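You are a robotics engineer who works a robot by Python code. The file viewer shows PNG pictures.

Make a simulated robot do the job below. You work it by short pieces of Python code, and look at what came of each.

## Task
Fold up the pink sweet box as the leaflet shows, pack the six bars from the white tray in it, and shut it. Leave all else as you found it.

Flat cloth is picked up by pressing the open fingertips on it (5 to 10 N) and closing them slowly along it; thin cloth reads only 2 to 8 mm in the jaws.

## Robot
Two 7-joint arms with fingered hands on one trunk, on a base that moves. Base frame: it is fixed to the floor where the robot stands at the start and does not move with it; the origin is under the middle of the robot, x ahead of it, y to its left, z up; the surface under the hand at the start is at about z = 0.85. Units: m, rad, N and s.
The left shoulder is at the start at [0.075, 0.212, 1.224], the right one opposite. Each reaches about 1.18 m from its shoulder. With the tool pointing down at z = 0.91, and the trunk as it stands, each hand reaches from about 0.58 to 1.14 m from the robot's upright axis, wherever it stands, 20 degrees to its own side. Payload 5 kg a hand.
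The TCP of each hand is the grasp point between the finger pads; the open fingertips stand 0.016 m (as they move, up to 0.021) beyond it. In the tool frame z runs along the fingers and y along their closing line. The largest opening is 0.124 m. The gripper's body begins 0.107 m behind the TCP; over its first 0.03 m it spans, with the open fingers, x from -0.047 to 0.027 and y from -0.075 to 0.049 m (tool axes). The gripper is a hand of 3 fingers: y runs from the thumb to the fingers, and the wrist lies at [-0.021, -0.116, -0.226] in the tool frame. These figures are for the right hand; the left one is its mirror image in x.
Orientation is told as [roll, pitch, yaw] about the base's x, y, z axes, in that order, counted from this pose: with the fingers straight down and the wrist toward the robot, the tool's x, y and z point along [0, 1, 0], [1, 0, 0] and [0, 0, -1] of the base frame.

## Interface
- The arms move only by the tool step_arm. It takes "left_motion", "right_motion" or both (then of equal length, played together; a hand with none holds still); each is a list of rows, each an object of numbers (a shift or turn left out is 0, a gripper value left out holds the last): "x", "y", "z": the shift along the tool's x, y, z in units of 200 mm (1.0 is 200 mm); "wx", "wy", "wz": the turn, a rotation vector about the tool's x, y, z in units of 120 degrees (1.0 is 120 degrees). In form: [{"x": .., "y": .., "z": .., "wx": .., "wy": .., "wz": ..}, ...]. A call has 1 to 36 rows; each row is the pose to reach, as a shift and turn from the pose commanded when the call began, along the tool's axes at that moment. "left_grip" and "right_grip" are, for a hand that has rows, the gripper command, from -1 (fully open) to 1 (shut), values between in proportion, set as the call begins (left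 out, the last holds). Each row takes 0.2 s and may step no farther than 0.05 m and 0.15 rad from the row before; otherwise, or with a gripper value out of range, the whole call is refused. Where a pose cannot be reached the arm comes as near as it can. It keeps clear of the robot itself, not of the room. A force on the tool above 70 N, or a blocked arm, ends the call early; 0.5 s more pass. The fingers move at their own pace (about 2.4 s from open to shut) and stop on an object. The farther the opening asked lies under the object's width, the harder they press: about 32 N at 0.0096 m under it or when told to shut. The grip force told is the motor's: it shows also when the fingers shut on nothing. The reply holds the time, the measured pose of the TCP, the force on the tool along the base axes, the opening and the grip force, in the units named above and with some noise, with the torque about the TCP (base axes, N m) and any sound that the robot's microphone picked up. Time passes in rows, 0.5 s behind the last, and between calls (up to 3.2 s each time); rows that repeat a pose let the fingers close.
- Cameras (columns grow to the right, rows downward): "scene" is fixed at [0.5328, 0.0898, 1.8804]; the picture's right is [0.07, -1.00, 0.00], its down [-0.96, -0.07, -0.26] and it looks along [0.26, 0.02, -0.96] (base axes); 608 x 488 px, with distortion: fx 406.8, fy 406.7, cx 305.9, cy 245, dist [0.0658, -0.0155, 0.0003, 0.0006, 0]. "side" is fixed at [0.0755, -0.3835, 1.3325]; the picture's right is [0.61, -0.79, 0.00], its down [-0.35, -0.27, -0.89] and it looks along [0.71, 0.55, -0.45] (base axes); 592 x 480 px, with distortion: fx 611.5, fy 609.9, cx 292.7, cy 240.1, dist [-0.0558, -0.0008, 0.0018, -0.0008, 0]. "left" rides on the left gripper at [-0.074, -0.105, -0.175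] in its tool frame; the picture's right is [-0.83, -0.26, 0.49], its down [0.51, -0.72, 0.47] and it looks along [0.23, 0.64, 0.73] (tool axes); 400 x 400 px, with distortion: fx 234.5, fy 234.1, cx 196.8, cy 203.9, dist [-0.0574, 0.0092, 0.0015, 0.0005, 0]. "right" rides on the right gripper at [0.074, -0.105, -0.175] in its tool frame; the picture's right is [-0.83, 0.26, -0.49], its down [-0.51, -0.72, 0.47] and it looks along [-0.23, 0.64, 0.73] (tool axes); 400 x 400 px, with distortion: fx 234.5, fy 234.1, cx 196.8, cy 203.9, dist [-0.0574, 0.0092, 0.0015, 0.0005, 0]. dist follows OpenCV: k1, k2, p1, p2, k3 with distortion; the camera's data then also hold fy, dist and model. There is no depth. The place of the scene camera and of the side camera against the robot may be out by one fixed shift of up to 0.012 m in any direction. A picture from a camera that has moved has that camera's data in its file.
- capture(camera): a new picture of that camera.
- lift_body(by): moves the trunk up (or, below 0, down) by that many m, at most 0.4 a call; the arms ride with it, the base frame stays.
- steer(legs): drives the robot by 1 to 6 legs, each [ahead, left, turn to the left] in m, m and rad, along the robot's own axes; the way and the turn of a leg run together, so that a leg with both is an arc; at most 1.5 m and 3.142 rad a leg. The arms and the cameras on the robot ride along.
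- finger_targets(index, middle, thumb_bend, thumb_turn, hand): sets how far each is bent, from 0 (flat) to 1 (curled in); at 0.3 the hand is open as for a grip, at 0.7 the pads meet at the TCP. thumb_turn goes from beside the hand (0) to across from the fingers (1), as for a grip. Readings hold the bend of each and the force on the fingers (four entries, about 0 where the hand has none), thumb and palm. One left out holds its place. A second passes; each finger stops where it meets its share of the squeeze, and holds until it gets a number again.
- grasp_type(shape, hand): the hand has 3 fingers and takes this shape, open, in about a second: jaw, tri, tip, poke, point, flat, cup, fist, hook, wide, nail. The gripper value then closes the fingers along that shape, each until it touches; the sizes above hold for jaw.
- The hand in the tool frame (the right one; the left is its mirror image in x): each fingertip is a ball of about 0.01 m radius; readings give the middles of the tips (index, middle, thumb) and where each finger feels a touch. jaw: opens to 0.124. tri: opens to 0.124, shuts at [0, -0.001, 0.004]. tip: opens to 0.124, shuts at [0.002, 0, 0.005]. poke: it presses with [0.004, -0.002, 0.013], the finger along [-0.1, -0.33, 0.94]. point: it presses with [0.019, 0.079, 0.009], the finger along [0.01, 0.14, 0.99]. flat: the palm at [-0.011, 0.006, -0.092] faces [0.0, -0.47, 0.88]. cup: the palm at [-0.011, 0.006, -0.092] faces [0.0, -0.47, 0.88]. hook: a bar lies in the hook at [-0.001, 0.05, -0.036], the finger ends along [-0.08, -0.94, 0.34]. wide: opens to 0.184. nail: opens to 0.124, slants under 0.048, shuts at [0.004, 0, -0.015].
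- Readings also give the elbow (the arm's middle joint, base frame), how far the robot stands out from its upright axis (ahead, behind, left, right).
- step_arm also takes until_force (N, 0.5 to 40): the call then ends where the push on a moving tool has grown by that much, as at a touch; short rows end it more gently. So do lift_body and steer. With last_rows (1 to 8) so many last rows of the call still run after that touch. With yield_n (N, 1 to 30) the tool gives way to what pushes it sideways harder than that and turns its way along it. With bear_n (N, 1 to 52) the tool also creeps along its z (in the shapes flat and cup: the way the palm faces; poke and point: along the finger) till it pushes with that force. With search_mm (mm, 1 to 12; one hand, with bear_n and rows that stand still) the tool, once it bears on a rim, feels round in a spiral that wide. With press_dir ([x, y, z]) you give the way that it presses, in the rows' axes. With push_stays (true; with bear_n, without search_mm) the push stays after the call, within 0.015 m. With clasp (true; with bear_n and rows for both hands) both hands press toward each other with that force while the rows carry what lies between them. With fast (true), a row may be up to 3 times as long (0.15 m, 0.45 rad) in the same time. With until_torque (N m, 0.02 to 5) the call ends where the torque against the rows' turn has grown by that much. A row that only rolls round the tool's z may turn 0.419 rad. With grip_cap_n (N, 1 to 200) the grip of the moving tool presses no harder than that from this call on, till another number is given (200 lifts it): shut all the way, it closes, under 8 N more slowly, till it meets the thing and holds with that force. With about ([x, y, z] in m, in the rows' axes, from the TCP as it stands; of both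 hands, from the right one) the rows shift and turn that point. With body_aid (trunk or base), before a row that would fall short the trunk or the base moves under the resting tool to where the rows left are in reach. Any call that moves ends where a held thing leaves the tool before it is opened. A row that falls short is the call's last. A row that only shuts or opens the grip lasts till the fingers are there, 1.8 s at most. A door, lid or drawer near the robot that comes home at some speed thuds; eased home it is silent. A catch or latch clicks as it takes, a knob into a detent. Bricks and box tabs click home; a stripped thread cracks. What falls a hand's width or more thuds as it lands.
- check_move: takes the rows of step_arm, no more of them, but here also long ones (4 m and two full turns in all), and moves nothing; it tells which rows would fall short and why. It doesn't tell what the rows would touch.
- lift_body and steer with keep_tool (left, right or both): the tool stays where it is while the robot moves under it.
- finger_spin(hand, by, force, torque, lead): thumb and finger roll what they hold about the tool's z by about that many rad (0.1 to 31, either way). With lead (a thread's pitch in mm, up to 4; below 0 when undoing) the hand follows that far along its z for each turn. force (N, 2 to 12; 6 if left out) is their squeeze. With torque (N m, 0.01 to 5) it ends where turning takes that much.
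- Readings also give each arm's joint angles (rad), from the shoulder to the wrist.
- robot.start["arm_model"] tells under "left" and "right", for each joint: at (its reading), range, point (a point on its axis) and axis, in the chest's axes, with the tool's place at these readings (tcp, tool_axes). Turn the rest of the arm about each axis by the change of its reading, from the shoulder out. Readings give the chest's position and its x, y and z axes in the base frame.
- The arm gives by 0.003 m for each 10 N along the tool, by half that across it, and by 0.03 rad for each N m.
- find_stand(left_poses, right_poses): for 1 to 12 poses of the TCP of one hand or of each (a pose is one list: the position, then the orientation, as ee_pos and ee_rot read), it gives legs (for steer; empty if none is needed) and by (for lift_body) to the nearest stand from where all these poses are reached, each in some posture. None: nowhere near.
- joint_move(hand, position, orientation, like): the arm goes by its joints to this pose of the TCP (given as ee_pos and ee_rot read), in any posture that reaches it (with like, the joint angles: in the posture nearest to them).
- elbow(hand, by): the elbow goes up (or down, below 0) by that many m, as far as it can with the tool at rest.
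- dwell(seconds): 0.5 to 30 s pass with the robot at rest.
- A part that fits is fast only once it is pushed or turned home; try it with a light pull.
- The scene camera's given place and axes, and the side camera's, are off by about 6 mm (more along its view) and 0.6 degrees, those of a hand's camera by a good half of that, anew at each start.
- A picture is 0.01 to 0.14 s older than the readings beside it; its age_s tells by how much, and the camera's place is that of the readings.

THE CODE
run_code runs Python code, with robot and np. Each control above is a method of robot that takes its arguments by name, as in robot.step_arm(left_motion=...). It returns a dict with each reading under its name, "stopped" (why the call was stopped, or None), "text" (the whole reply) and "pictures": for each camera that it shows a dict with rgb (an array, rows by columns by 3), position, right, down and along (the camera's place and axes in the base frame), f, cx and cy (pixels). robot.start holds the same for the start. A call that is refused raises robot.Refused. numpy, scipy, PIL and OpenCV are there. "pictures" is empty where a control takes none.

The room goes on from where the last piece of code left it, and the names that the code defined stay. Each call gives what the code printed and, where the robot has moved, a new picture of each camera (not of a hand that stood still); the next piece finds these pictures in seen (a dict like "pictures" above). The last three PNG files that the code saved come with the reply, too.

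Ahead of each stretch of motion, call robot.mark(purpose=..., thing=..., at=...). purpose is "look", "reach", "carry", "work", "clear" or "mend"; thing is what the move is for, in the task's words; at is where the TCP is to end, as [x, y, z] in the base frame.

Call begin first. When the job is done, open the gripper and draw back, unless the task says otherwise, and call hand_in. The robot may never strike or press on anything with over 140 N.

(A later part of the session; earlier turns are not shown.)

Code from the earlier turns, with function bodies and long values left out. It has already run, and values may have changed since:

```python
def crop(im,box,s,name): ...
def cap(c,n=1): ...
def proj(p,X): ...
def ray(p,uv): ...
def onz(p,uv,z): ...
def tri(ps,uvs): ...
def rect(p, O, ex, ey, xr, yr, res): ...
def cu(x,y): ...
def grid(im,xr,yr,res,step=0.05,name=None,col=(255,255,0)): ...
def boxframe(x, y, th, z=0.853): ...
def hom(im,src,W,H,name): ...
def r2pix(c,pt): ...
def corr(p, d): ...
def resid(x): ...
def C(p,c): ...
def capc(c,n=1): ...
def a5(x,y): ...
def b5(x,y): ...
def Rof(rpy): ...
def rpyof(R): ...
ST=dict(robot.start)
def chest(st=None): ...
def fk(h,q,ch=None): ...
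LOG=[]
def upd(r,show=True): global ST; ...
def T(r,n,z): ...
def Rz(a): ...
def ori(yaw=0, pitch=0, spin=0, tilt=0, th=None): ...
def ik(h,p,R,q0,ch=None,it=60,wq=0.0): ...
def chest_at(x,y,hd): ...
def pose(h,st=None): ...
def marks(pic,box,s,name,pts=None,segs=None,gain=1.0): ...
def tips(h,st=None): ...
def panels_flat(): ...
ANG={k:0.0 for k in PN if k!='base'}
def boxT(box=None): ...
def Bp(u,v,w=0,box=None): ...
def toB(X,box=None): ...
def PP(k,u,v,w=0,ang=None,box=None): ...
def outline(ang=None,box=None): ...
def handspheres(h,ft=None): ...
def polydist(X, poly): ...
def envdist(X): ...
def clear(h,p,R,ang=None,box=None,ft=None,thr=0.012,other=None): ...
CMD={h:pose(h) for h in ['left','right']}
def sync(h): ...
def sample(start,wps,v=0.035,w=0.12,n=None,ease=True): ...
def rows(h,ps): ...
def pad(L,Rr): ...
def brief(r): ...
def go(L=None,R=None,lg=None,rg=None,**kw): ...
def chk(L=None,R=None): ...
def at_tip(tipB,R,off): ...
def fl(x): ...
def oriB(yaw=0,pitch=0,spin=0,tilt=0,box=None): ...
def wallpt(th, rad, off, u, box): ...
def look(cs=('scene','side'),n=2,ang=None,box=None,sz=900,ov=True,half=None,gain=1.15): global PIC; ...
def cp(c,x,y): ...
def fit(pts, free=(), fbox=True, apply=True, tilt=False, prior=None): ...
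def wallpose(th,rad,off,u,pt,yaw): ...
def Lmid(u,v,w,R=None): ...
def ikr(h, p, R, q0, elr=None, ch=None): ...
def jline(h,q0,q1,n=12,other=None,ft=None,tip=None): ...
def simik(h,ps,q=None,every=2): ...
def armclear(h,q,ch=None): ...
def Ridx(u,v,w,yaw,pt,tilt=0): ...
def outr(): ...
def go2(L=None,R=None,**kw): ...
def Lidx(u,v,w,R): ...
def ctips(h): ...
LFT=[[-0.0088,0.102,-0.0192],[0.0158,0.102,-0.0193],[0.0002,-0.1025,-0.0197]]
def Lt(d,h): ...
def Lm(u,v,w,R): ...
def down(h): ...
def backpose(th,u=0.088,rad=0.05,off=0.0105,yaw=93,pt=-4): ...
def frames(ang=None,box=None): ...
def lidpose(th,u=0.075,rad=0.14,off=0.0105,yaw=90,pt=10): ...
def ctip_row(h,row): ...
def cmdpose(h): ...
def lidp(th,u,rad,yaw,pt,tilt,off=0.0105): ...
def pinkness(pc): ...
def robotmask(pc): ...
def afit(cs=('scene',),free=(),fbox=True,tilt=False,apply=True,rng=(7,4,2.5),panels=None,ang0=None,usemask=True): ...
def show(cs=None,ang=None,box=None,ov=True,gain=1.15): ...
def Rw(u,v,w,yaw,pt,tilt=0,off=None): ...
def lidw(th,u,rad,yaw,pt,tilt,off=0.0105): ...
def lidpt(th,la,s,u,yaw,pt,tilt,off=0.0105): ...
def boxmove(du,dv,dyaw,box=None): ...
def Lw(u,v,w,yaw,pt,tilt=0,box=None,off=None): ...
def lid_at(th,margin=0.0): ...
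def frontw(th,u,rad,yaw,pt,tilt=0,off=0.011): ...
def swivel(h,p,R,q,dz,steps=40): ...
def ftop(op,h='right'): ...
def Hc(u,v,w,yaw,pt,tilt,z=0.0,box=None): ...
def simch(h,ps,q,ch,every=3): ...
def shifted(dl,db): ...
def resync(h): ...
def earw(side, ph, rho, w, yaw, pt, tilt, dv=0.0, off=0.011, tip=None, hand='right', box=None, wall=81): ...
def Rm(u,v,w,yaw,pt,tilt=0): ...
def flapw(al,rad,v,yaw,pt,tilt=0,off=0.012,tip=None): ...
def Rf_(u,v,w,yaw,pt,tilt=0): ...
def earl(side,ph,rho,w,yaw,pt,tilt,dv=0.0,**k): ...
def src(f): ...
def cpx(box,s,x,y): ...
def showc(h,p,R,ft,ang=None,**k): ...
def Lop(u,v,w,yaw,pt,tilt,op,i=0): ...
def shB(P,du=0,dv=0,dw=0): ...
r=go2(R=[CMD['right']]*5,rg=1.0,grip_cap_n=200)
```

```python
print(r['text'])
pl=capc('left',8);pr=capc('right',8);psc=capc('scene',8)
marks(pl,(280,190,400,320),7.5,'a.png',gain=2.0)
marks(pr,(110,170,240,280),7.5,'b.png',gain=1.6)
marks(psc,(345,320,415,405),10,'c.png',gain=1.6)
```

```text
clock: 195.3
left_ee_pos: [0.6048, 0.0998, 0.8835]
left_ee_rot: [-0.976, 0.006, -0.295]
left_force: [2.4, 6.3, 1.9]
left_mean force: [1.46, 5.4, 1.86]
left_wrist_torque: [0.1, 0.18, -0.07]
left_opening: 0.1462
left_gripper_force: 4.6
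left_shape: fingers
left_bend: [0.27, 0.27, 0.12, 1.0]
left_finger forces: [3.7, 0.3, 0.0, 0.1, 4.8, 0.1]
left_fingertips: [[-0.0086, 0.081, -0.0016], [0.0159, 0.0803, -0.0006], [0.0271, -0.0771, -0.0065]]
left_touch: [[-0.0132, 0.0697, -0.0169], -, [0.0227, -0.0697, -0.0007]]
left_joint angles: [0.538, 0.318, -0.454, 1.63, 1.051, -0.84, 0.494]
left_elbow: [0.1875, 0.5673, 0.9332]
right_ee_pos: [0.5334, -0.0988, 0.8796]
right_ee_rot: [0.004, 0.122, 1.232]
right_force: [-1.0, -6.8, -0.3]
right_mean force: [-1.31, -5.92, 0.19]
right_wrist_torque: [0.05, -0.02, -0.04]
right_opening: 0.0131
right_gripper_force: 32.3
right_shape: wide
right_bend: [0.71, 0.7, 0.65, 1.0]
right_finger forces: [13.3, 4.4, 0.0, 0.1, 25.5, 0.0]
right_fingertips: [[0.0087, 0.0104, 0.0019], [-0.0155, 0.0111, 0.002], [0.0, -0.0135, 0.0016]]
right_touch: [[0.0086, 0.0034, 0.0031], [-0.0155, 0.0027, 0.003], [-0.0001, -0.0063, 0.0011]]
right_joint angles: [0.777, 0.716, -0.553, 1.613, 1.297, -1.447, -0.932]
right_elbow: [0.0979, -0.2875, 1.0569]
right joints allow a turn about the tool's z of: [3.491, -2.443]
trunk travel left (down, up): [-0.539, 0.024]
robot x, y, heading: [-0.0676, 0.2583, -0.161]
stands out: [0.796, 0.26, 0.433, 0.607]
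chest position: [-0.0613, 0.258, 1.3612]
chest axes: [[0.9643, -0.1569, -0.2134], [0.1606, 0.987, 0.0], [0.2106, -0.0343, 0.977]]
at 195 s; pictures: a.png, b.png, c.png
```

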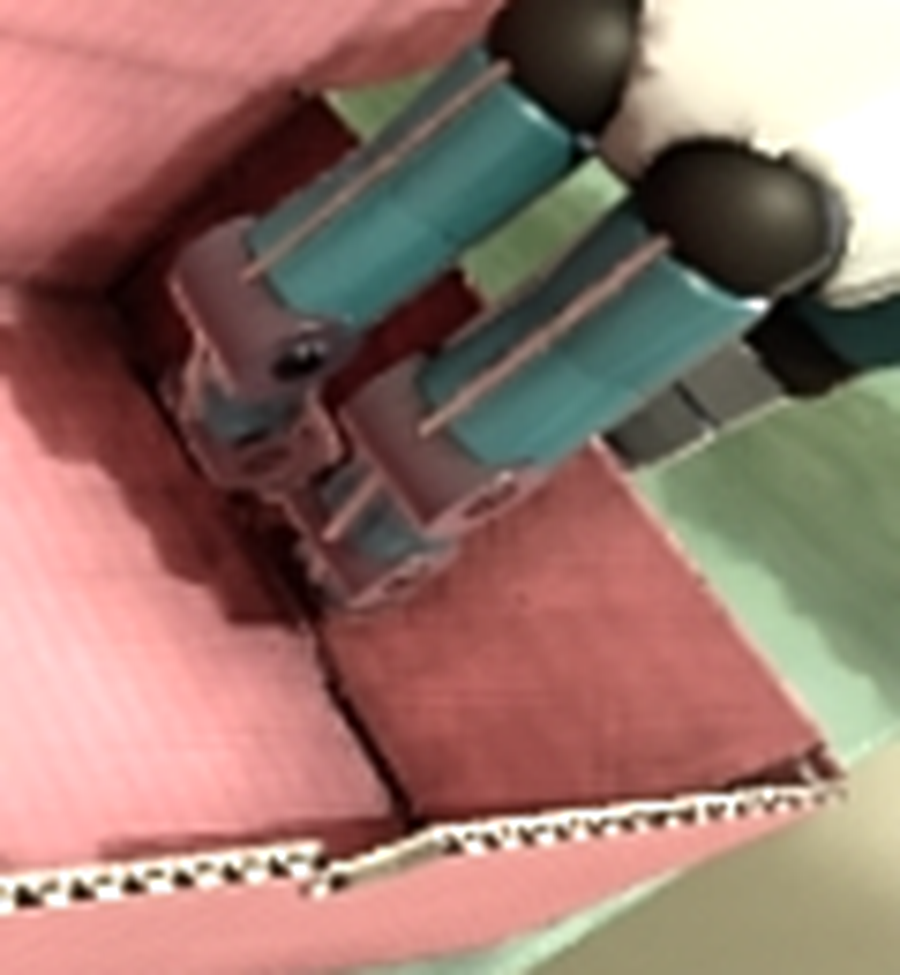

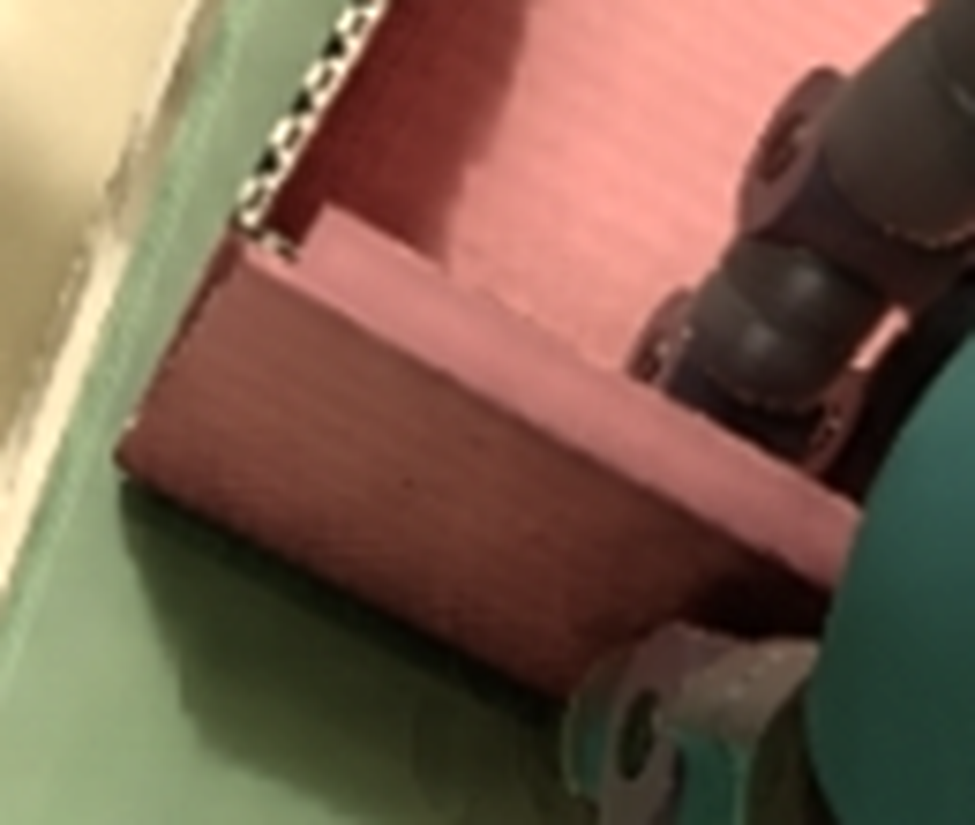

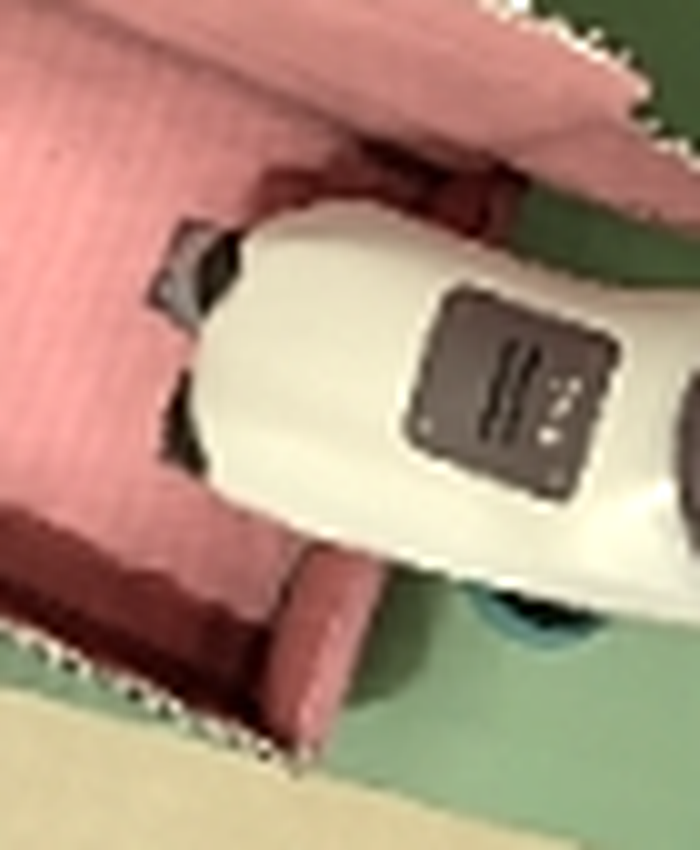

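```python
P=shB(CMD['right'],0.0,0,-0.0065)
ps=sample(CMD['right'],[P],n=3,ease=False)+[P]
r=go2(R=ps)
print(ST['right_gripper_force'],ST['right_fingertips'])
pl=capc('left',8);pr=capc('right',8)
marks(pl,(280,190,400,320),7.5,'a.png',gain=2.0)
marks(pr,(110,170,240,280),7.5,'b.png',gain=1.6)
```

```text
t 196.6 stopped: None
  * left_touch: [[-0.0117, 0.0681, -0.0209], -, [0.0225, -0.0722, -0.0008]]
  * right_touch: [[0.0069, 0.003, 0.003], [-0.0155, 0.0044, 0.0027], [-0.0012, -0.0063, 0.0004]]
  * right joints allow a turn about the tool's z of: [3.665, -2.443]
  left tipsB [[-101, 79, 38], [-114, 77, 17], [-118, -83, 13]] F [1.3, 5.0, 1.2] ff [3.3, 0.1, 0.0, 0.1, 5.1, 0.1] op 0.1489 err [0.7 2.  0. ] elbow rnz -0.59 0.09 0.93
  right tipsB [[100, -13, 22], [99, 10, 22], [123, -5, 26]] F [-3.9, -5.2, 14.0] ff [14.7, 6.8, 0.1, 0.0, 27.3, 0.0] op 0.0132 err [-0.9 -3.4  3.2] elbow rnz 0.27 0.14 1.06
32.0 [[0.0074, 0.0099, 0.0021], [-0.0156, 0.0109, 0.0021], [-0.0005, -0.0136, 0.0009]]
at 197 s; pictures: scene, side, a.png, b.png
```

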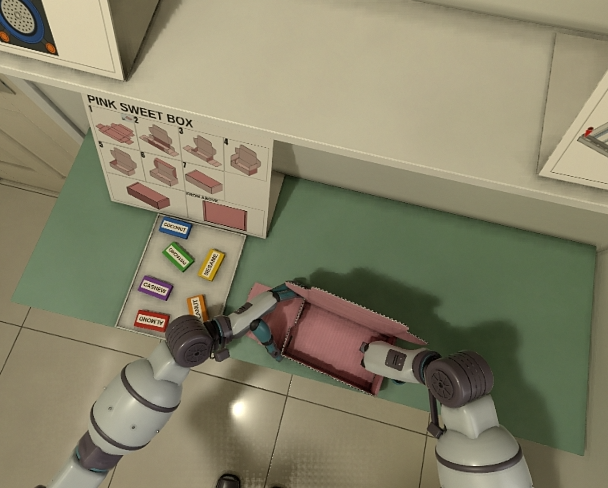

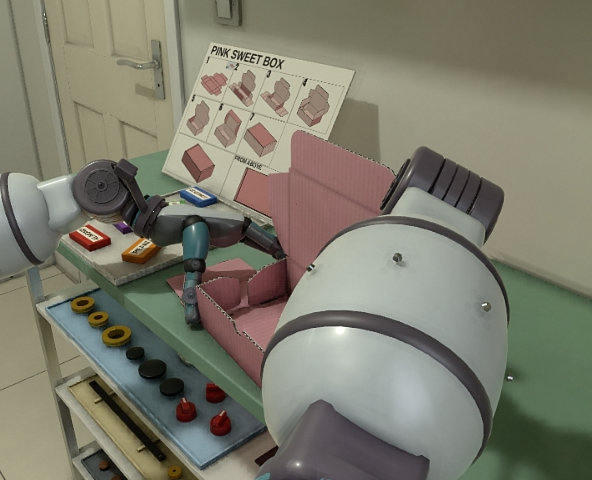

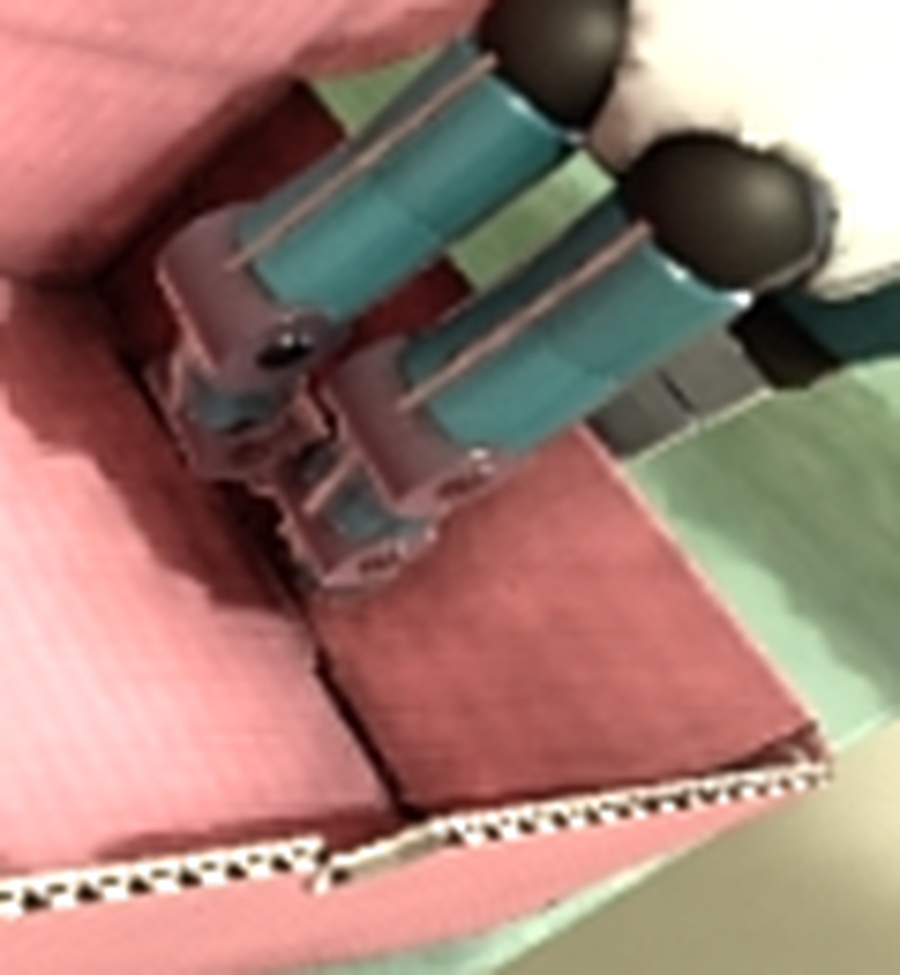

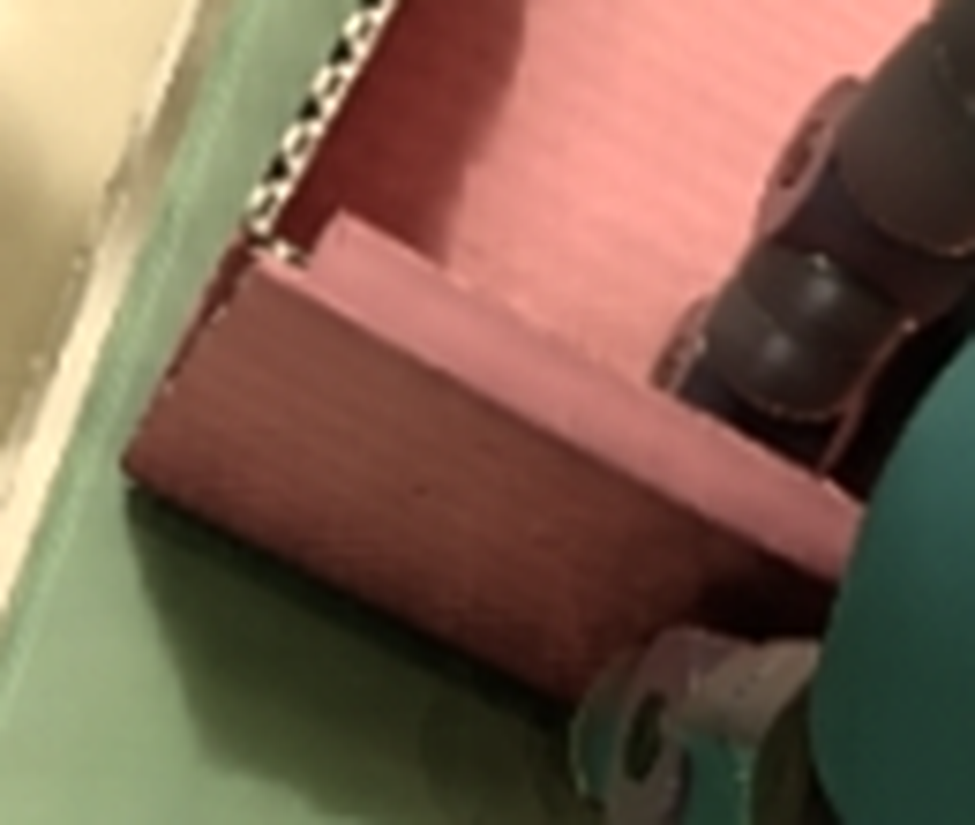

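```python
ANG.update({'front':87,'back':89,'lid':0,'sideR':90,'spineR':80,'innerR':100,'earFL':85})
oth=(pose('right')[0],pose('right')[1],ST['right_fingertips'])
wps=[shB(CMD['left'],-0.012,0,0.002)+(0.006,),shB(CMD['left'],-0.036,0,0.006)+(0.018,),Lw(-0.168,0.05,0.066,0,-3,-42),Lw(-0.145,-0.015,0.097,-3,-5,-24),Lw(-0.06,-0.06,0.105,-8,-7,-10),Lw(0.06,-0.066,0.10,-8,-8,-2),Lw(0.1115,-0.056,0.089,-6,-8,0)+(0.03,)]
psT=sample(CMD['left'],wps,v=0.042,w=0.13)
for p,R in psT: showc('left',p,R,LFT,thr=0.015)
print(len(psT)); simik('left',psT,every=3)
```

```text
[[-115, 99, 48], [-129, 99, 28], [-114, -105, 41]] {'thumb-front': 12.4, 'index-dustL': 8.4, 'thumb-earFL': 12.4}
[[-121, 99, 49], [-134, 99, 29], [-119, -105, 42]] {'index-dustL': 12.2}
[[-130, 99, 51], [-144, 99, 30], [-129, -105, 44]] {}
[[-148, 100, 54], [-162, 99, 33], [-147, -105, 47]] {}
[[-162, 83, 58], [-177, 83, 39], [-167, -121, 55]] {}
[[-169, 55, 64], [-187, 55, 48], [-181, -149, 66]] {}
[[-163, 32, 75], [-183, 33, 60], [-182, -172, 80]] {}
[[-155, 8, 88], [-176, 8, 76], [-178, -196, 97]] {}
[[-143, -18, 98], [-165, -17, 88], [-170, -221, 111]] {}
[[-108, -42, 104], [-131, -40, 97], [-142, -243, 122]] {}
[[-62, -59, 105], [-86, -56, 101], [-103, -259, 128]] {}
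[[-23, -66, 104], [-47, -63, 101], [-64, -265, 129]] {}
[[19, -68, 102], [-5, -65, 100], [-20, -267, 129]] {}
[[57, -66, 100], [33, -63, 99], [19, -265, 129]] {'index-HAND': 11.4, 'middle-HAND': 10.4}
[[86, -62, 97], [61, -59, 96], [51, -262, 125]] {'index-HAND': 9.5, 'middle-HAND': 2.4}
[[104, -58, 92], [79, -56, 91], [72, -259, 120]] {'index-HAND': 2.6, 'middle-HAND': -1.8}
[[112, -56, 89], [87, -53, 89], [81, -256, 118]] {'index-spineR': 14.4, 'index-innerR': 14.4, 'index-HAND': -1.2, 'middle-HAND': -4.0}
17
0 [ 0.54  0.31 -0.46  1.62  1.05 -0.83  0.48] 0.0 el -0.59 0.09 0.93 {'table': 0.049, 'tray': 0.03}
3 [ 0.54  0.35 -0.43  1.62  1.12 -0.85  0.45] 0.0 el -0.61 0.09 0.94 {'tray': 0.031}
6 [ 0.57  0.5  -0.51  1.88  0.89 -1.1   0.62] 0.0 el -0.67 0.09 0.97 {}
9 [ 0.67  0.51 -0.69  2.12  0.62 -1.46  0.75] 0.0 el -0.67 0.13 0.98 {}
12 [ 0.79  0.27 -0.95  2.1   0.37 -1.73  0.85] 0.0 el -0.56 0.19 0.98 {}
15 [ 0.85  0.09 -1.08  1.95  0.25 -1.81  0.91] 0.0 el -0.47 0.21 0.98 {}
16 [ 0.85  0.07 -1.09  1.93  0.23 -1.81  0.92] 0.0001 el -0.46 0.22 0.98 {}
at 197 s; pictures: none, as the robot has not moved
```

```python
robot.mark(purpose="reach",thing="top of the right inner wall",at=fl(psT[-1][0]))
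r=go2(L=psT,lg=-1.0,grip_cap_n=200)
print(ST['left_shape'],ST['left_fingertips'],ST['right_gripper_force'])
look(('scene','left','right'),ov=False,gain=1.4)
```

```text
t 202.6 stopped: None
  * right_touch: [[0.0083, 0.0028, 0.0031], [-0.0162, 0.0039, 0.0018], [-0.0009, -0.0056, 0.0014]]
  * left joints allow a turn about the tool's z of: [2.967, -0.349]
  left tipsB [[114, -57, 87], [89, -54, 87], [82, -257, 117]] F [-1.0, -1.0, 0.5] ff [0.0, 0.1, 0.0, 0.0, 0.1, 0.0] op 0.1835 err [-0.5 -0.7 -1.8] elbow rnz -0.48 0.24 1.01
  right tipsB [[100, -13, 23], [99, 11, 22], [122, -4, 26]] F [-2.5, -3.0, 11.6] ff [14.9, 7.2, 0.0, 0.0, 25.6, 0.0] op 0.0138 err [-0.4 -3.1  2.9] elbow rnz 0.27 0.14 1.06
wide [[-0.0097, 0.1017, -0.0191], [0.0154, 0.1023, -0.0186], [-0.0007, -0.1033, -0.0202]] 31.8
scene crop (212, 256, 451, 418) scale 3.8
left crop (0, 0, 400, 400) scale 2.2
right crop (0, 0, 400, 400) scale 2.2
at 203 s; pictures: scene, left, side, a.png, b.png, c.png
```

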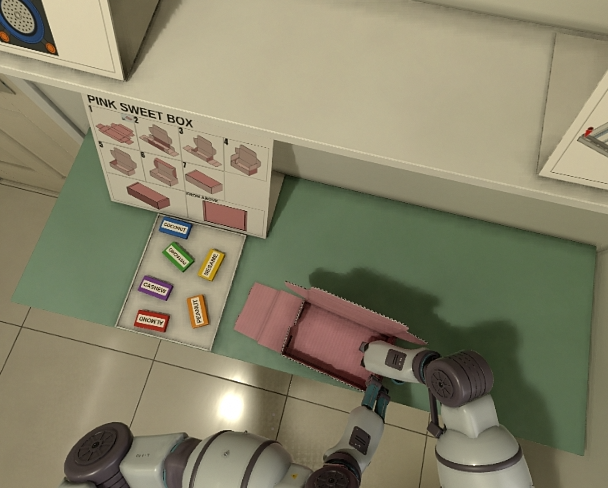

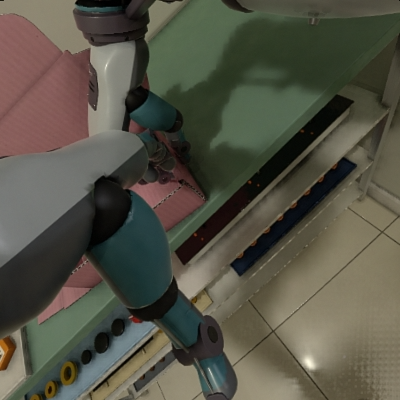

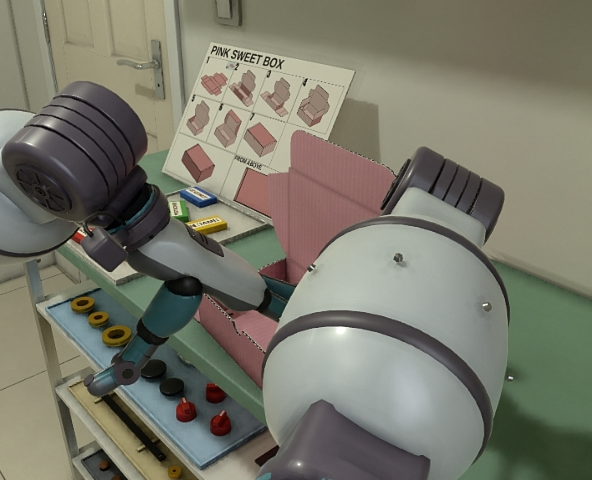

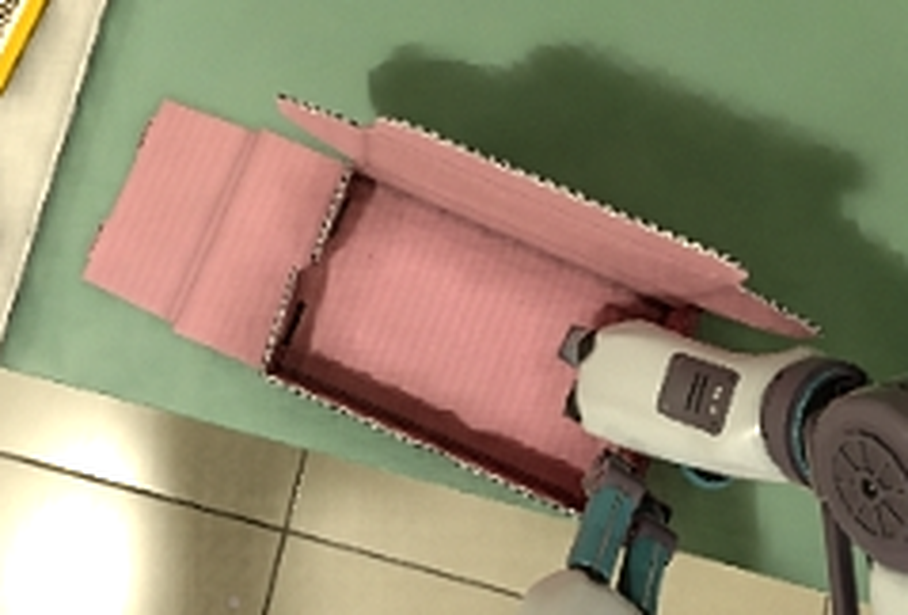

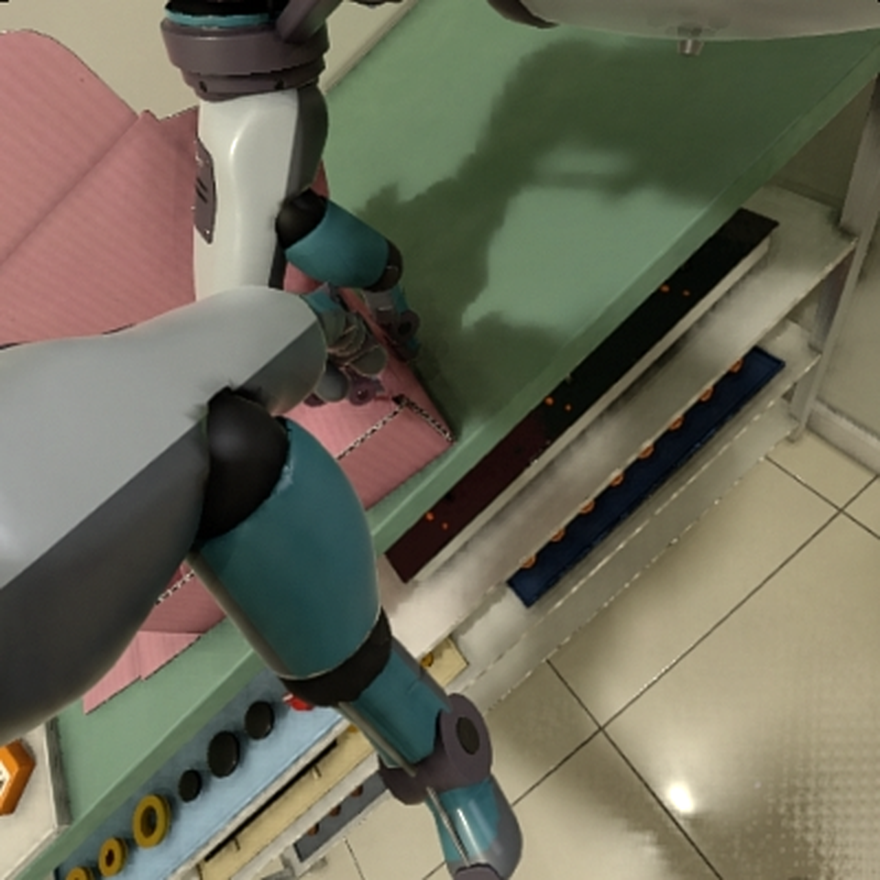

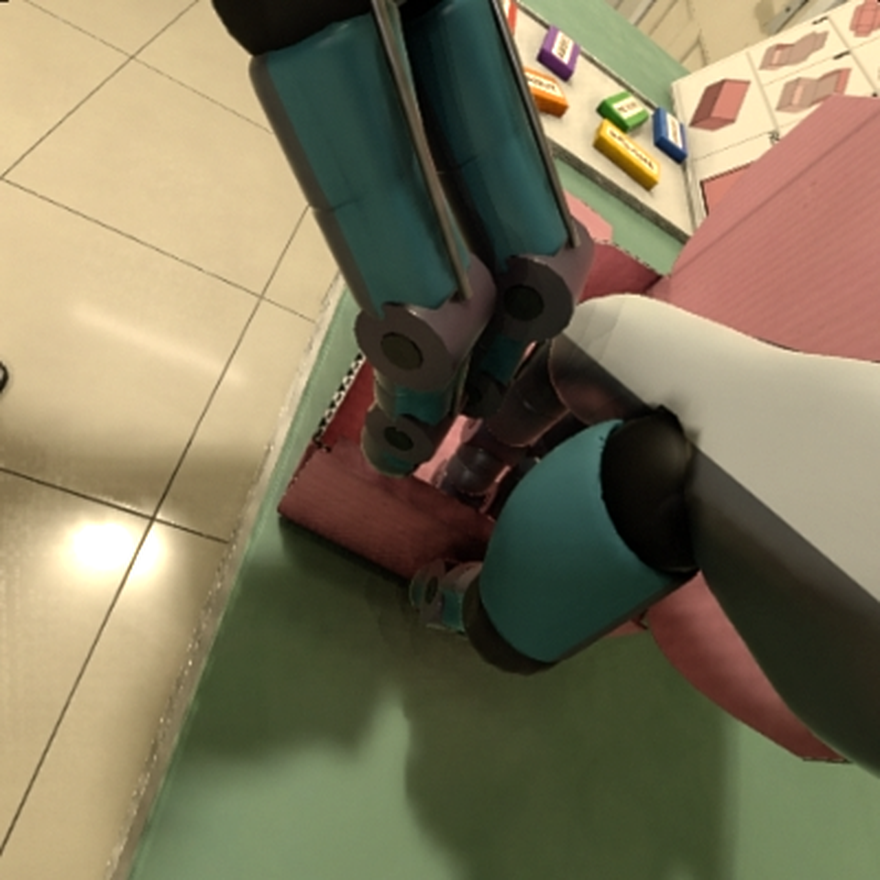

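```python
pl=capc('left',8);pr=capc('right',8)
bl=(150,145,220,215)
tL=tips('left')
marks(pl,bl,12,'a.png',gain=2.0,pts=np.array([tL[0],tL[0]-[0,0,0.022],Bp(0.1105,-0.0665,0.065),Bp(0.117,-0.0707,0.064),Bp(0.117,-0.0707,0)]))
marks(pr,(120,160,240,270),7.5,'b.png',gain=2.0,pts=np.array([tL[0],tL[0]-[0,0,0.022],Bp(0.1105,-0.0665,0.065),Bp(0.117,-0.0707,0.064),Bp(0.117,-0.0707,0)]))
afit(('scene',),free=('back','front'),apply=False)
```

```text
box r -0.0984 n 0.5634 yaw -9.2 [0.8523] {'back': 89.8, 'front': 89.6} n 148 med res 0.22 {'sc.front': 24}
at 203 s; pictures: a.png, b.png
```

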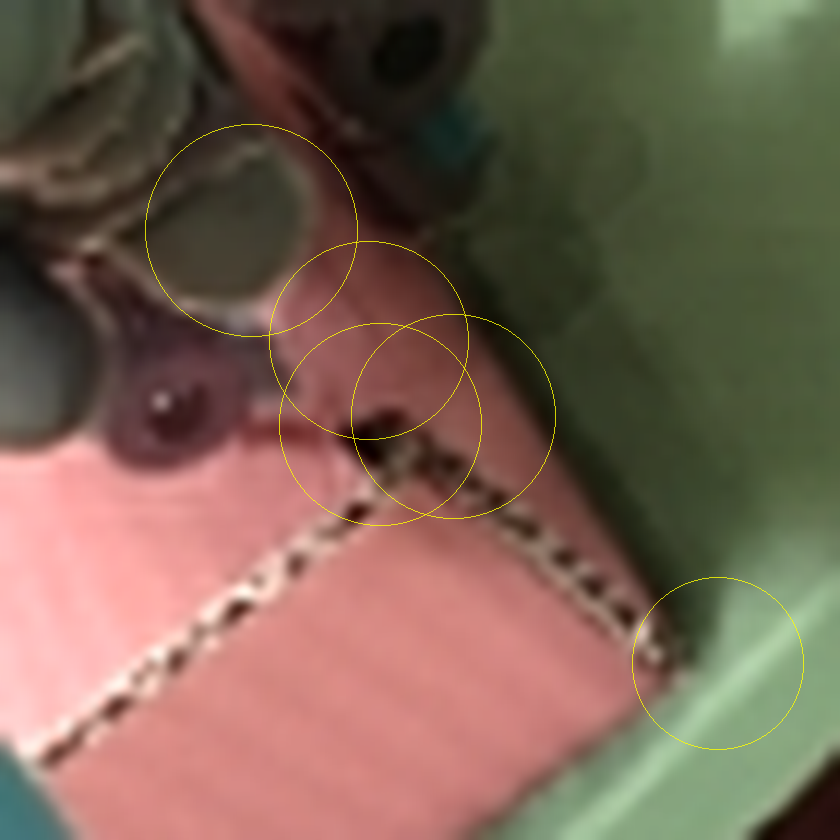

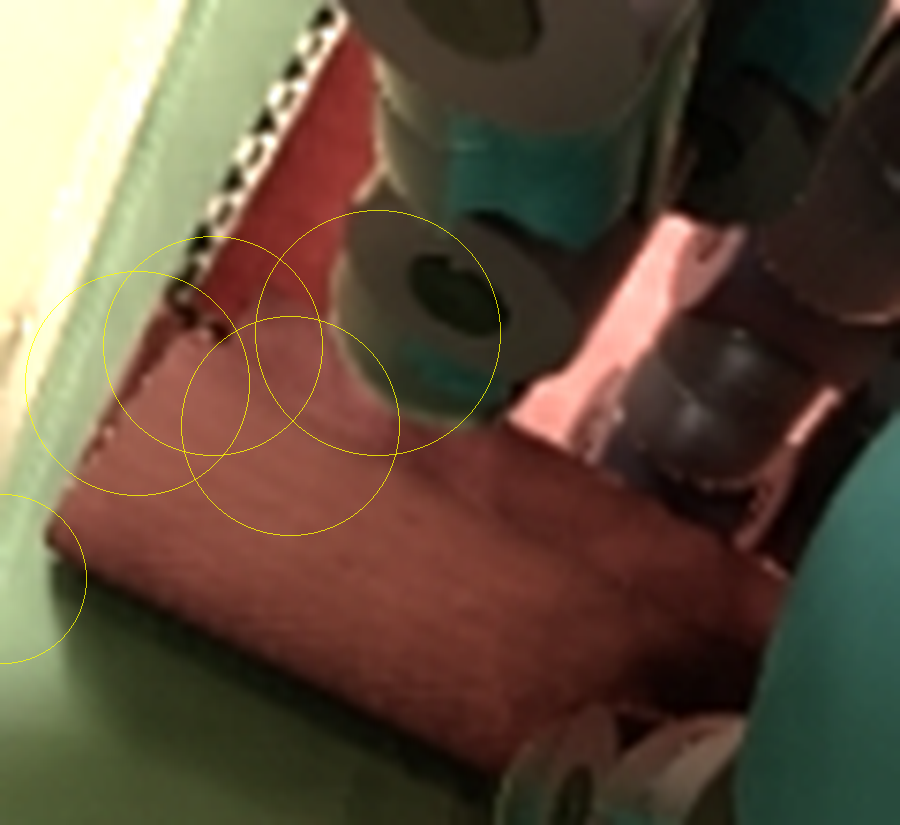

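```python
P1=shB(CMD['left'],-0.0052,0.001,-0.007);P2=shB(CMD['left'],-0.0052,0.001,-0.028)
ps=sample(CMD['left'],[P1],n=2,ease=False)+sample(P1,[P2],n=7,ease=False)
robot.mark(purpose="work",thing="top of the right inner wall",at=fl(shB(CMD['left'],-0.0052,0.001,-0.014)[0]))
r=go2(L=ps,until_force=26)
print(ST['left_fingertips'],ST['right_gripper_force'],ST['right_fingertips'])
pl=capc('left',6);pr=capc('right',6)
marks(pl,bl,12,'a.png',gain=2.0)
marks(pr,(120,160,240,270),7.5,'b.png',gain=2.0)
```

```text
t 205.1 stopped: None
  * left_touch: [[-0.0089, 0.1103, -0.0144], -, -]
  * right_touch: [[0.0071, 0.0023, 0.0029], [-0.0149, 0.0038, 0.0021], [-0.0011, -0.0059, 0.0002]]
  * left joints allow a turn about the tool's z of: [2.967, -0.524]
  left tipsB [[108, -56, 74], [83, -54, 72], [77, -259, 91]] F [-3.4, 1.4, 14.0] ff [13.9, 0.0, 0.1, 0.0, 0.1, 0.1] op 0.184 err [-1.7 -0.1  6.1] elbow rnz -0.49 0.24 1.00
  right tipsB [[100, -14, 23], [99, 10, 23], [122, -4, 26]] F [-0.4, -2.8, 11.9] ff [14.5, 7.4, 0.0, 0.0, 25.6, 0.1] op 0.0144 err [-0.6 -3.   2.8] elbow rnz 0.27 0.14 1.06
[[-0.0102, 0.1025, -0.0204], [0.0154, 0.1023, -0.0186], [-0.0007, -0.1033, -0.0202]] 32.1 [[0.0083, 0.0094, 0.0014], [-0.015, 0.0105, 0.0012], [-0.0015, -0.0129, 0.001]]
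at 205 s; pictures: scene, left, side, a.png, b.png
```

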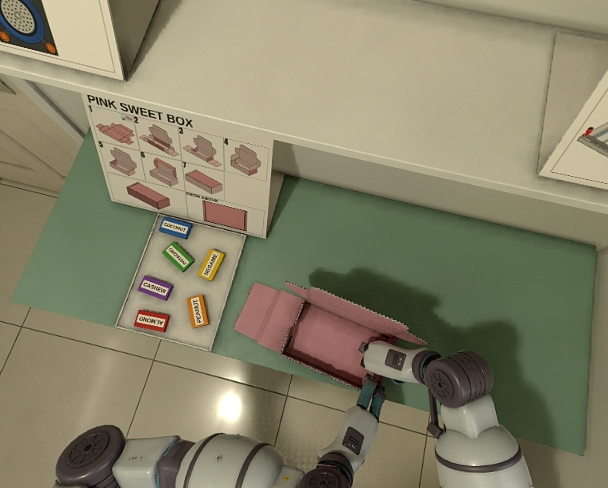

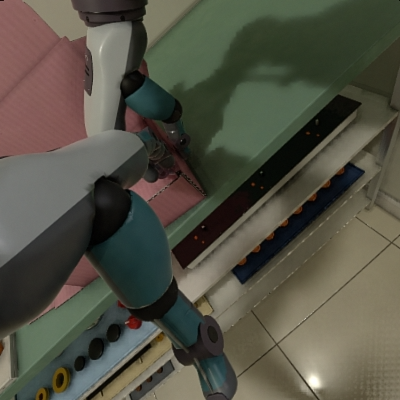

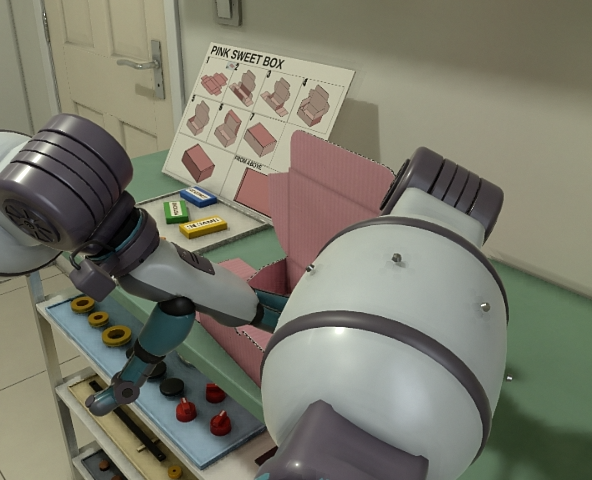

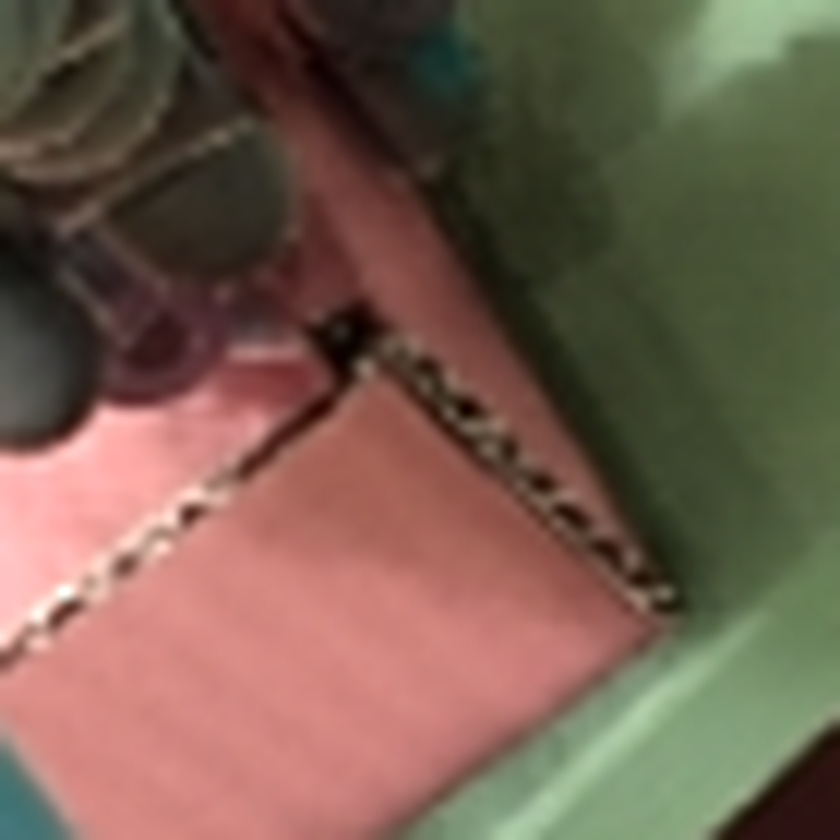

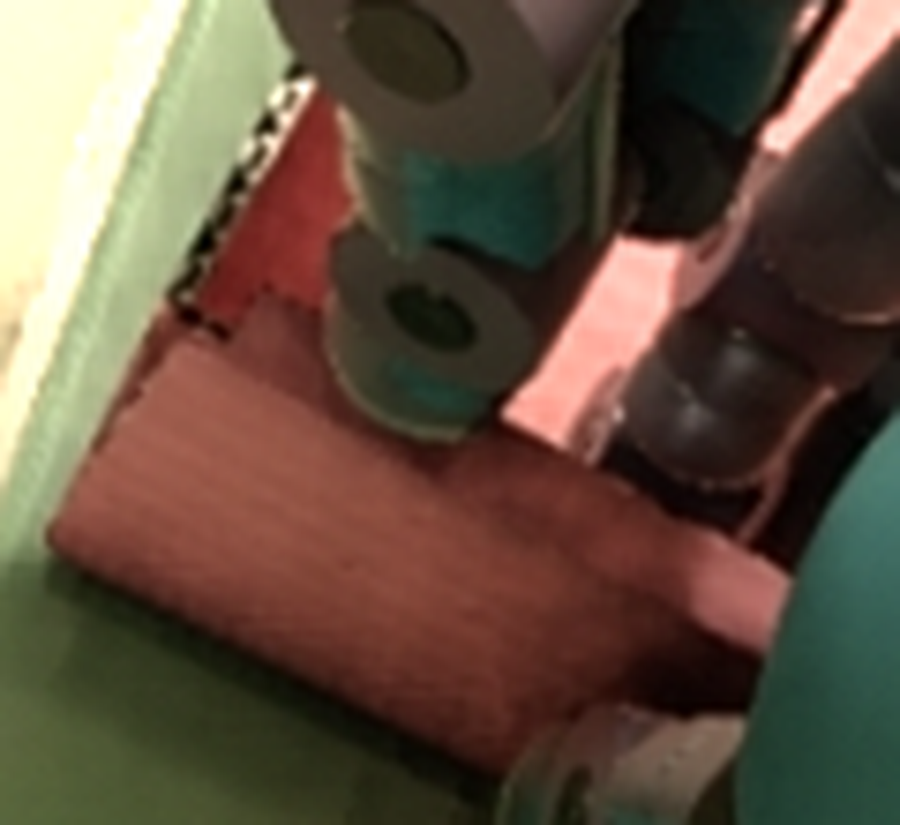

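```python
def tch(h):
    p,R=pose(h);return [None if t is None else np.round(toB(p+R@np.array(t))*1000,1).tolist() for t in ST[h+'_touch']]
print(tch('left'),tch('right'))
r=go(L=[CMD['left']]*6,bear_n=30,press_dir=down('left'))
print(tch('left'),tch('right'))
print(ST['left_fingertips'],ST['right_gripper_force'],ST['right_fingertips'])
pl=capc('left',6);pr=capc('right',6)
marks(pl,bl,12,'a.png',gain=2.0)
marks(pr,(120,160,240,270),7.5,'b.png',gain=2.0)
```

```text
[[107.6, -49.1, 67.1], None, None] [[107.0, -12.4, 21.9], [105.5, 9.6, 22.4], [114.8, -4.2, 25.5]]
t 206.8 stopped: None
  * left_mean force: [-5.42, 4.44, 22.66]
  * left_touch: [[-0.0078, 0.1091, -0.0122], -, -]
  * right_mean force: [2.06, -5.85, 8.31]
  * right_touch: [[0.0095, 0.0035, 0.0044], [-0.0144, 0.004, 0.0021], [-0.0013, -0.0065, -0.0004]]
  * left joints allow a turn about the tool's z of: [2.967, -0.524]
  left tipsB [[106, -54, 71], [83, -52, 70], [78, -258, 80]] F [-4.8, 4.9, 25.0] ff [25.5, 0.0, 0.0, 0.0, 0.0, 0.0] op 0.184 err [0. 0. 0.] elbow rnz -0.50 0.23 1.00
  right tipsB [[98, -12, 21], [98, 11, 23], [121, -2, 26]] F [2.9, -6.3, 7.0] ff [10.9, 8.3, 0.1, 0.1, 25.1, 0.1] op 0.0139 err [ 1.3 -2.8  3.3] elbow rnz 0.27 0.14 1.06
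[[106.6, -47.4, 63.5], None, None] [[105.1, -13.1, 20.7], [104.5, 10.9, 22.9], [114.5, -2.3, 26.7]]
[[-0.0081, 0.1022, -0.0198], [0.0154, 0.1023, -0.0186], [-0.0007, -0.1033, -0.0202]] 32.2 [[0.0087, 0.0107, 0.0031], [-0.0142, 0.0109, 0.0009], [-0.0015, -0.0129, 0.001]]
at 207 s; pictures: scene, left, side, a.png, b.png
```

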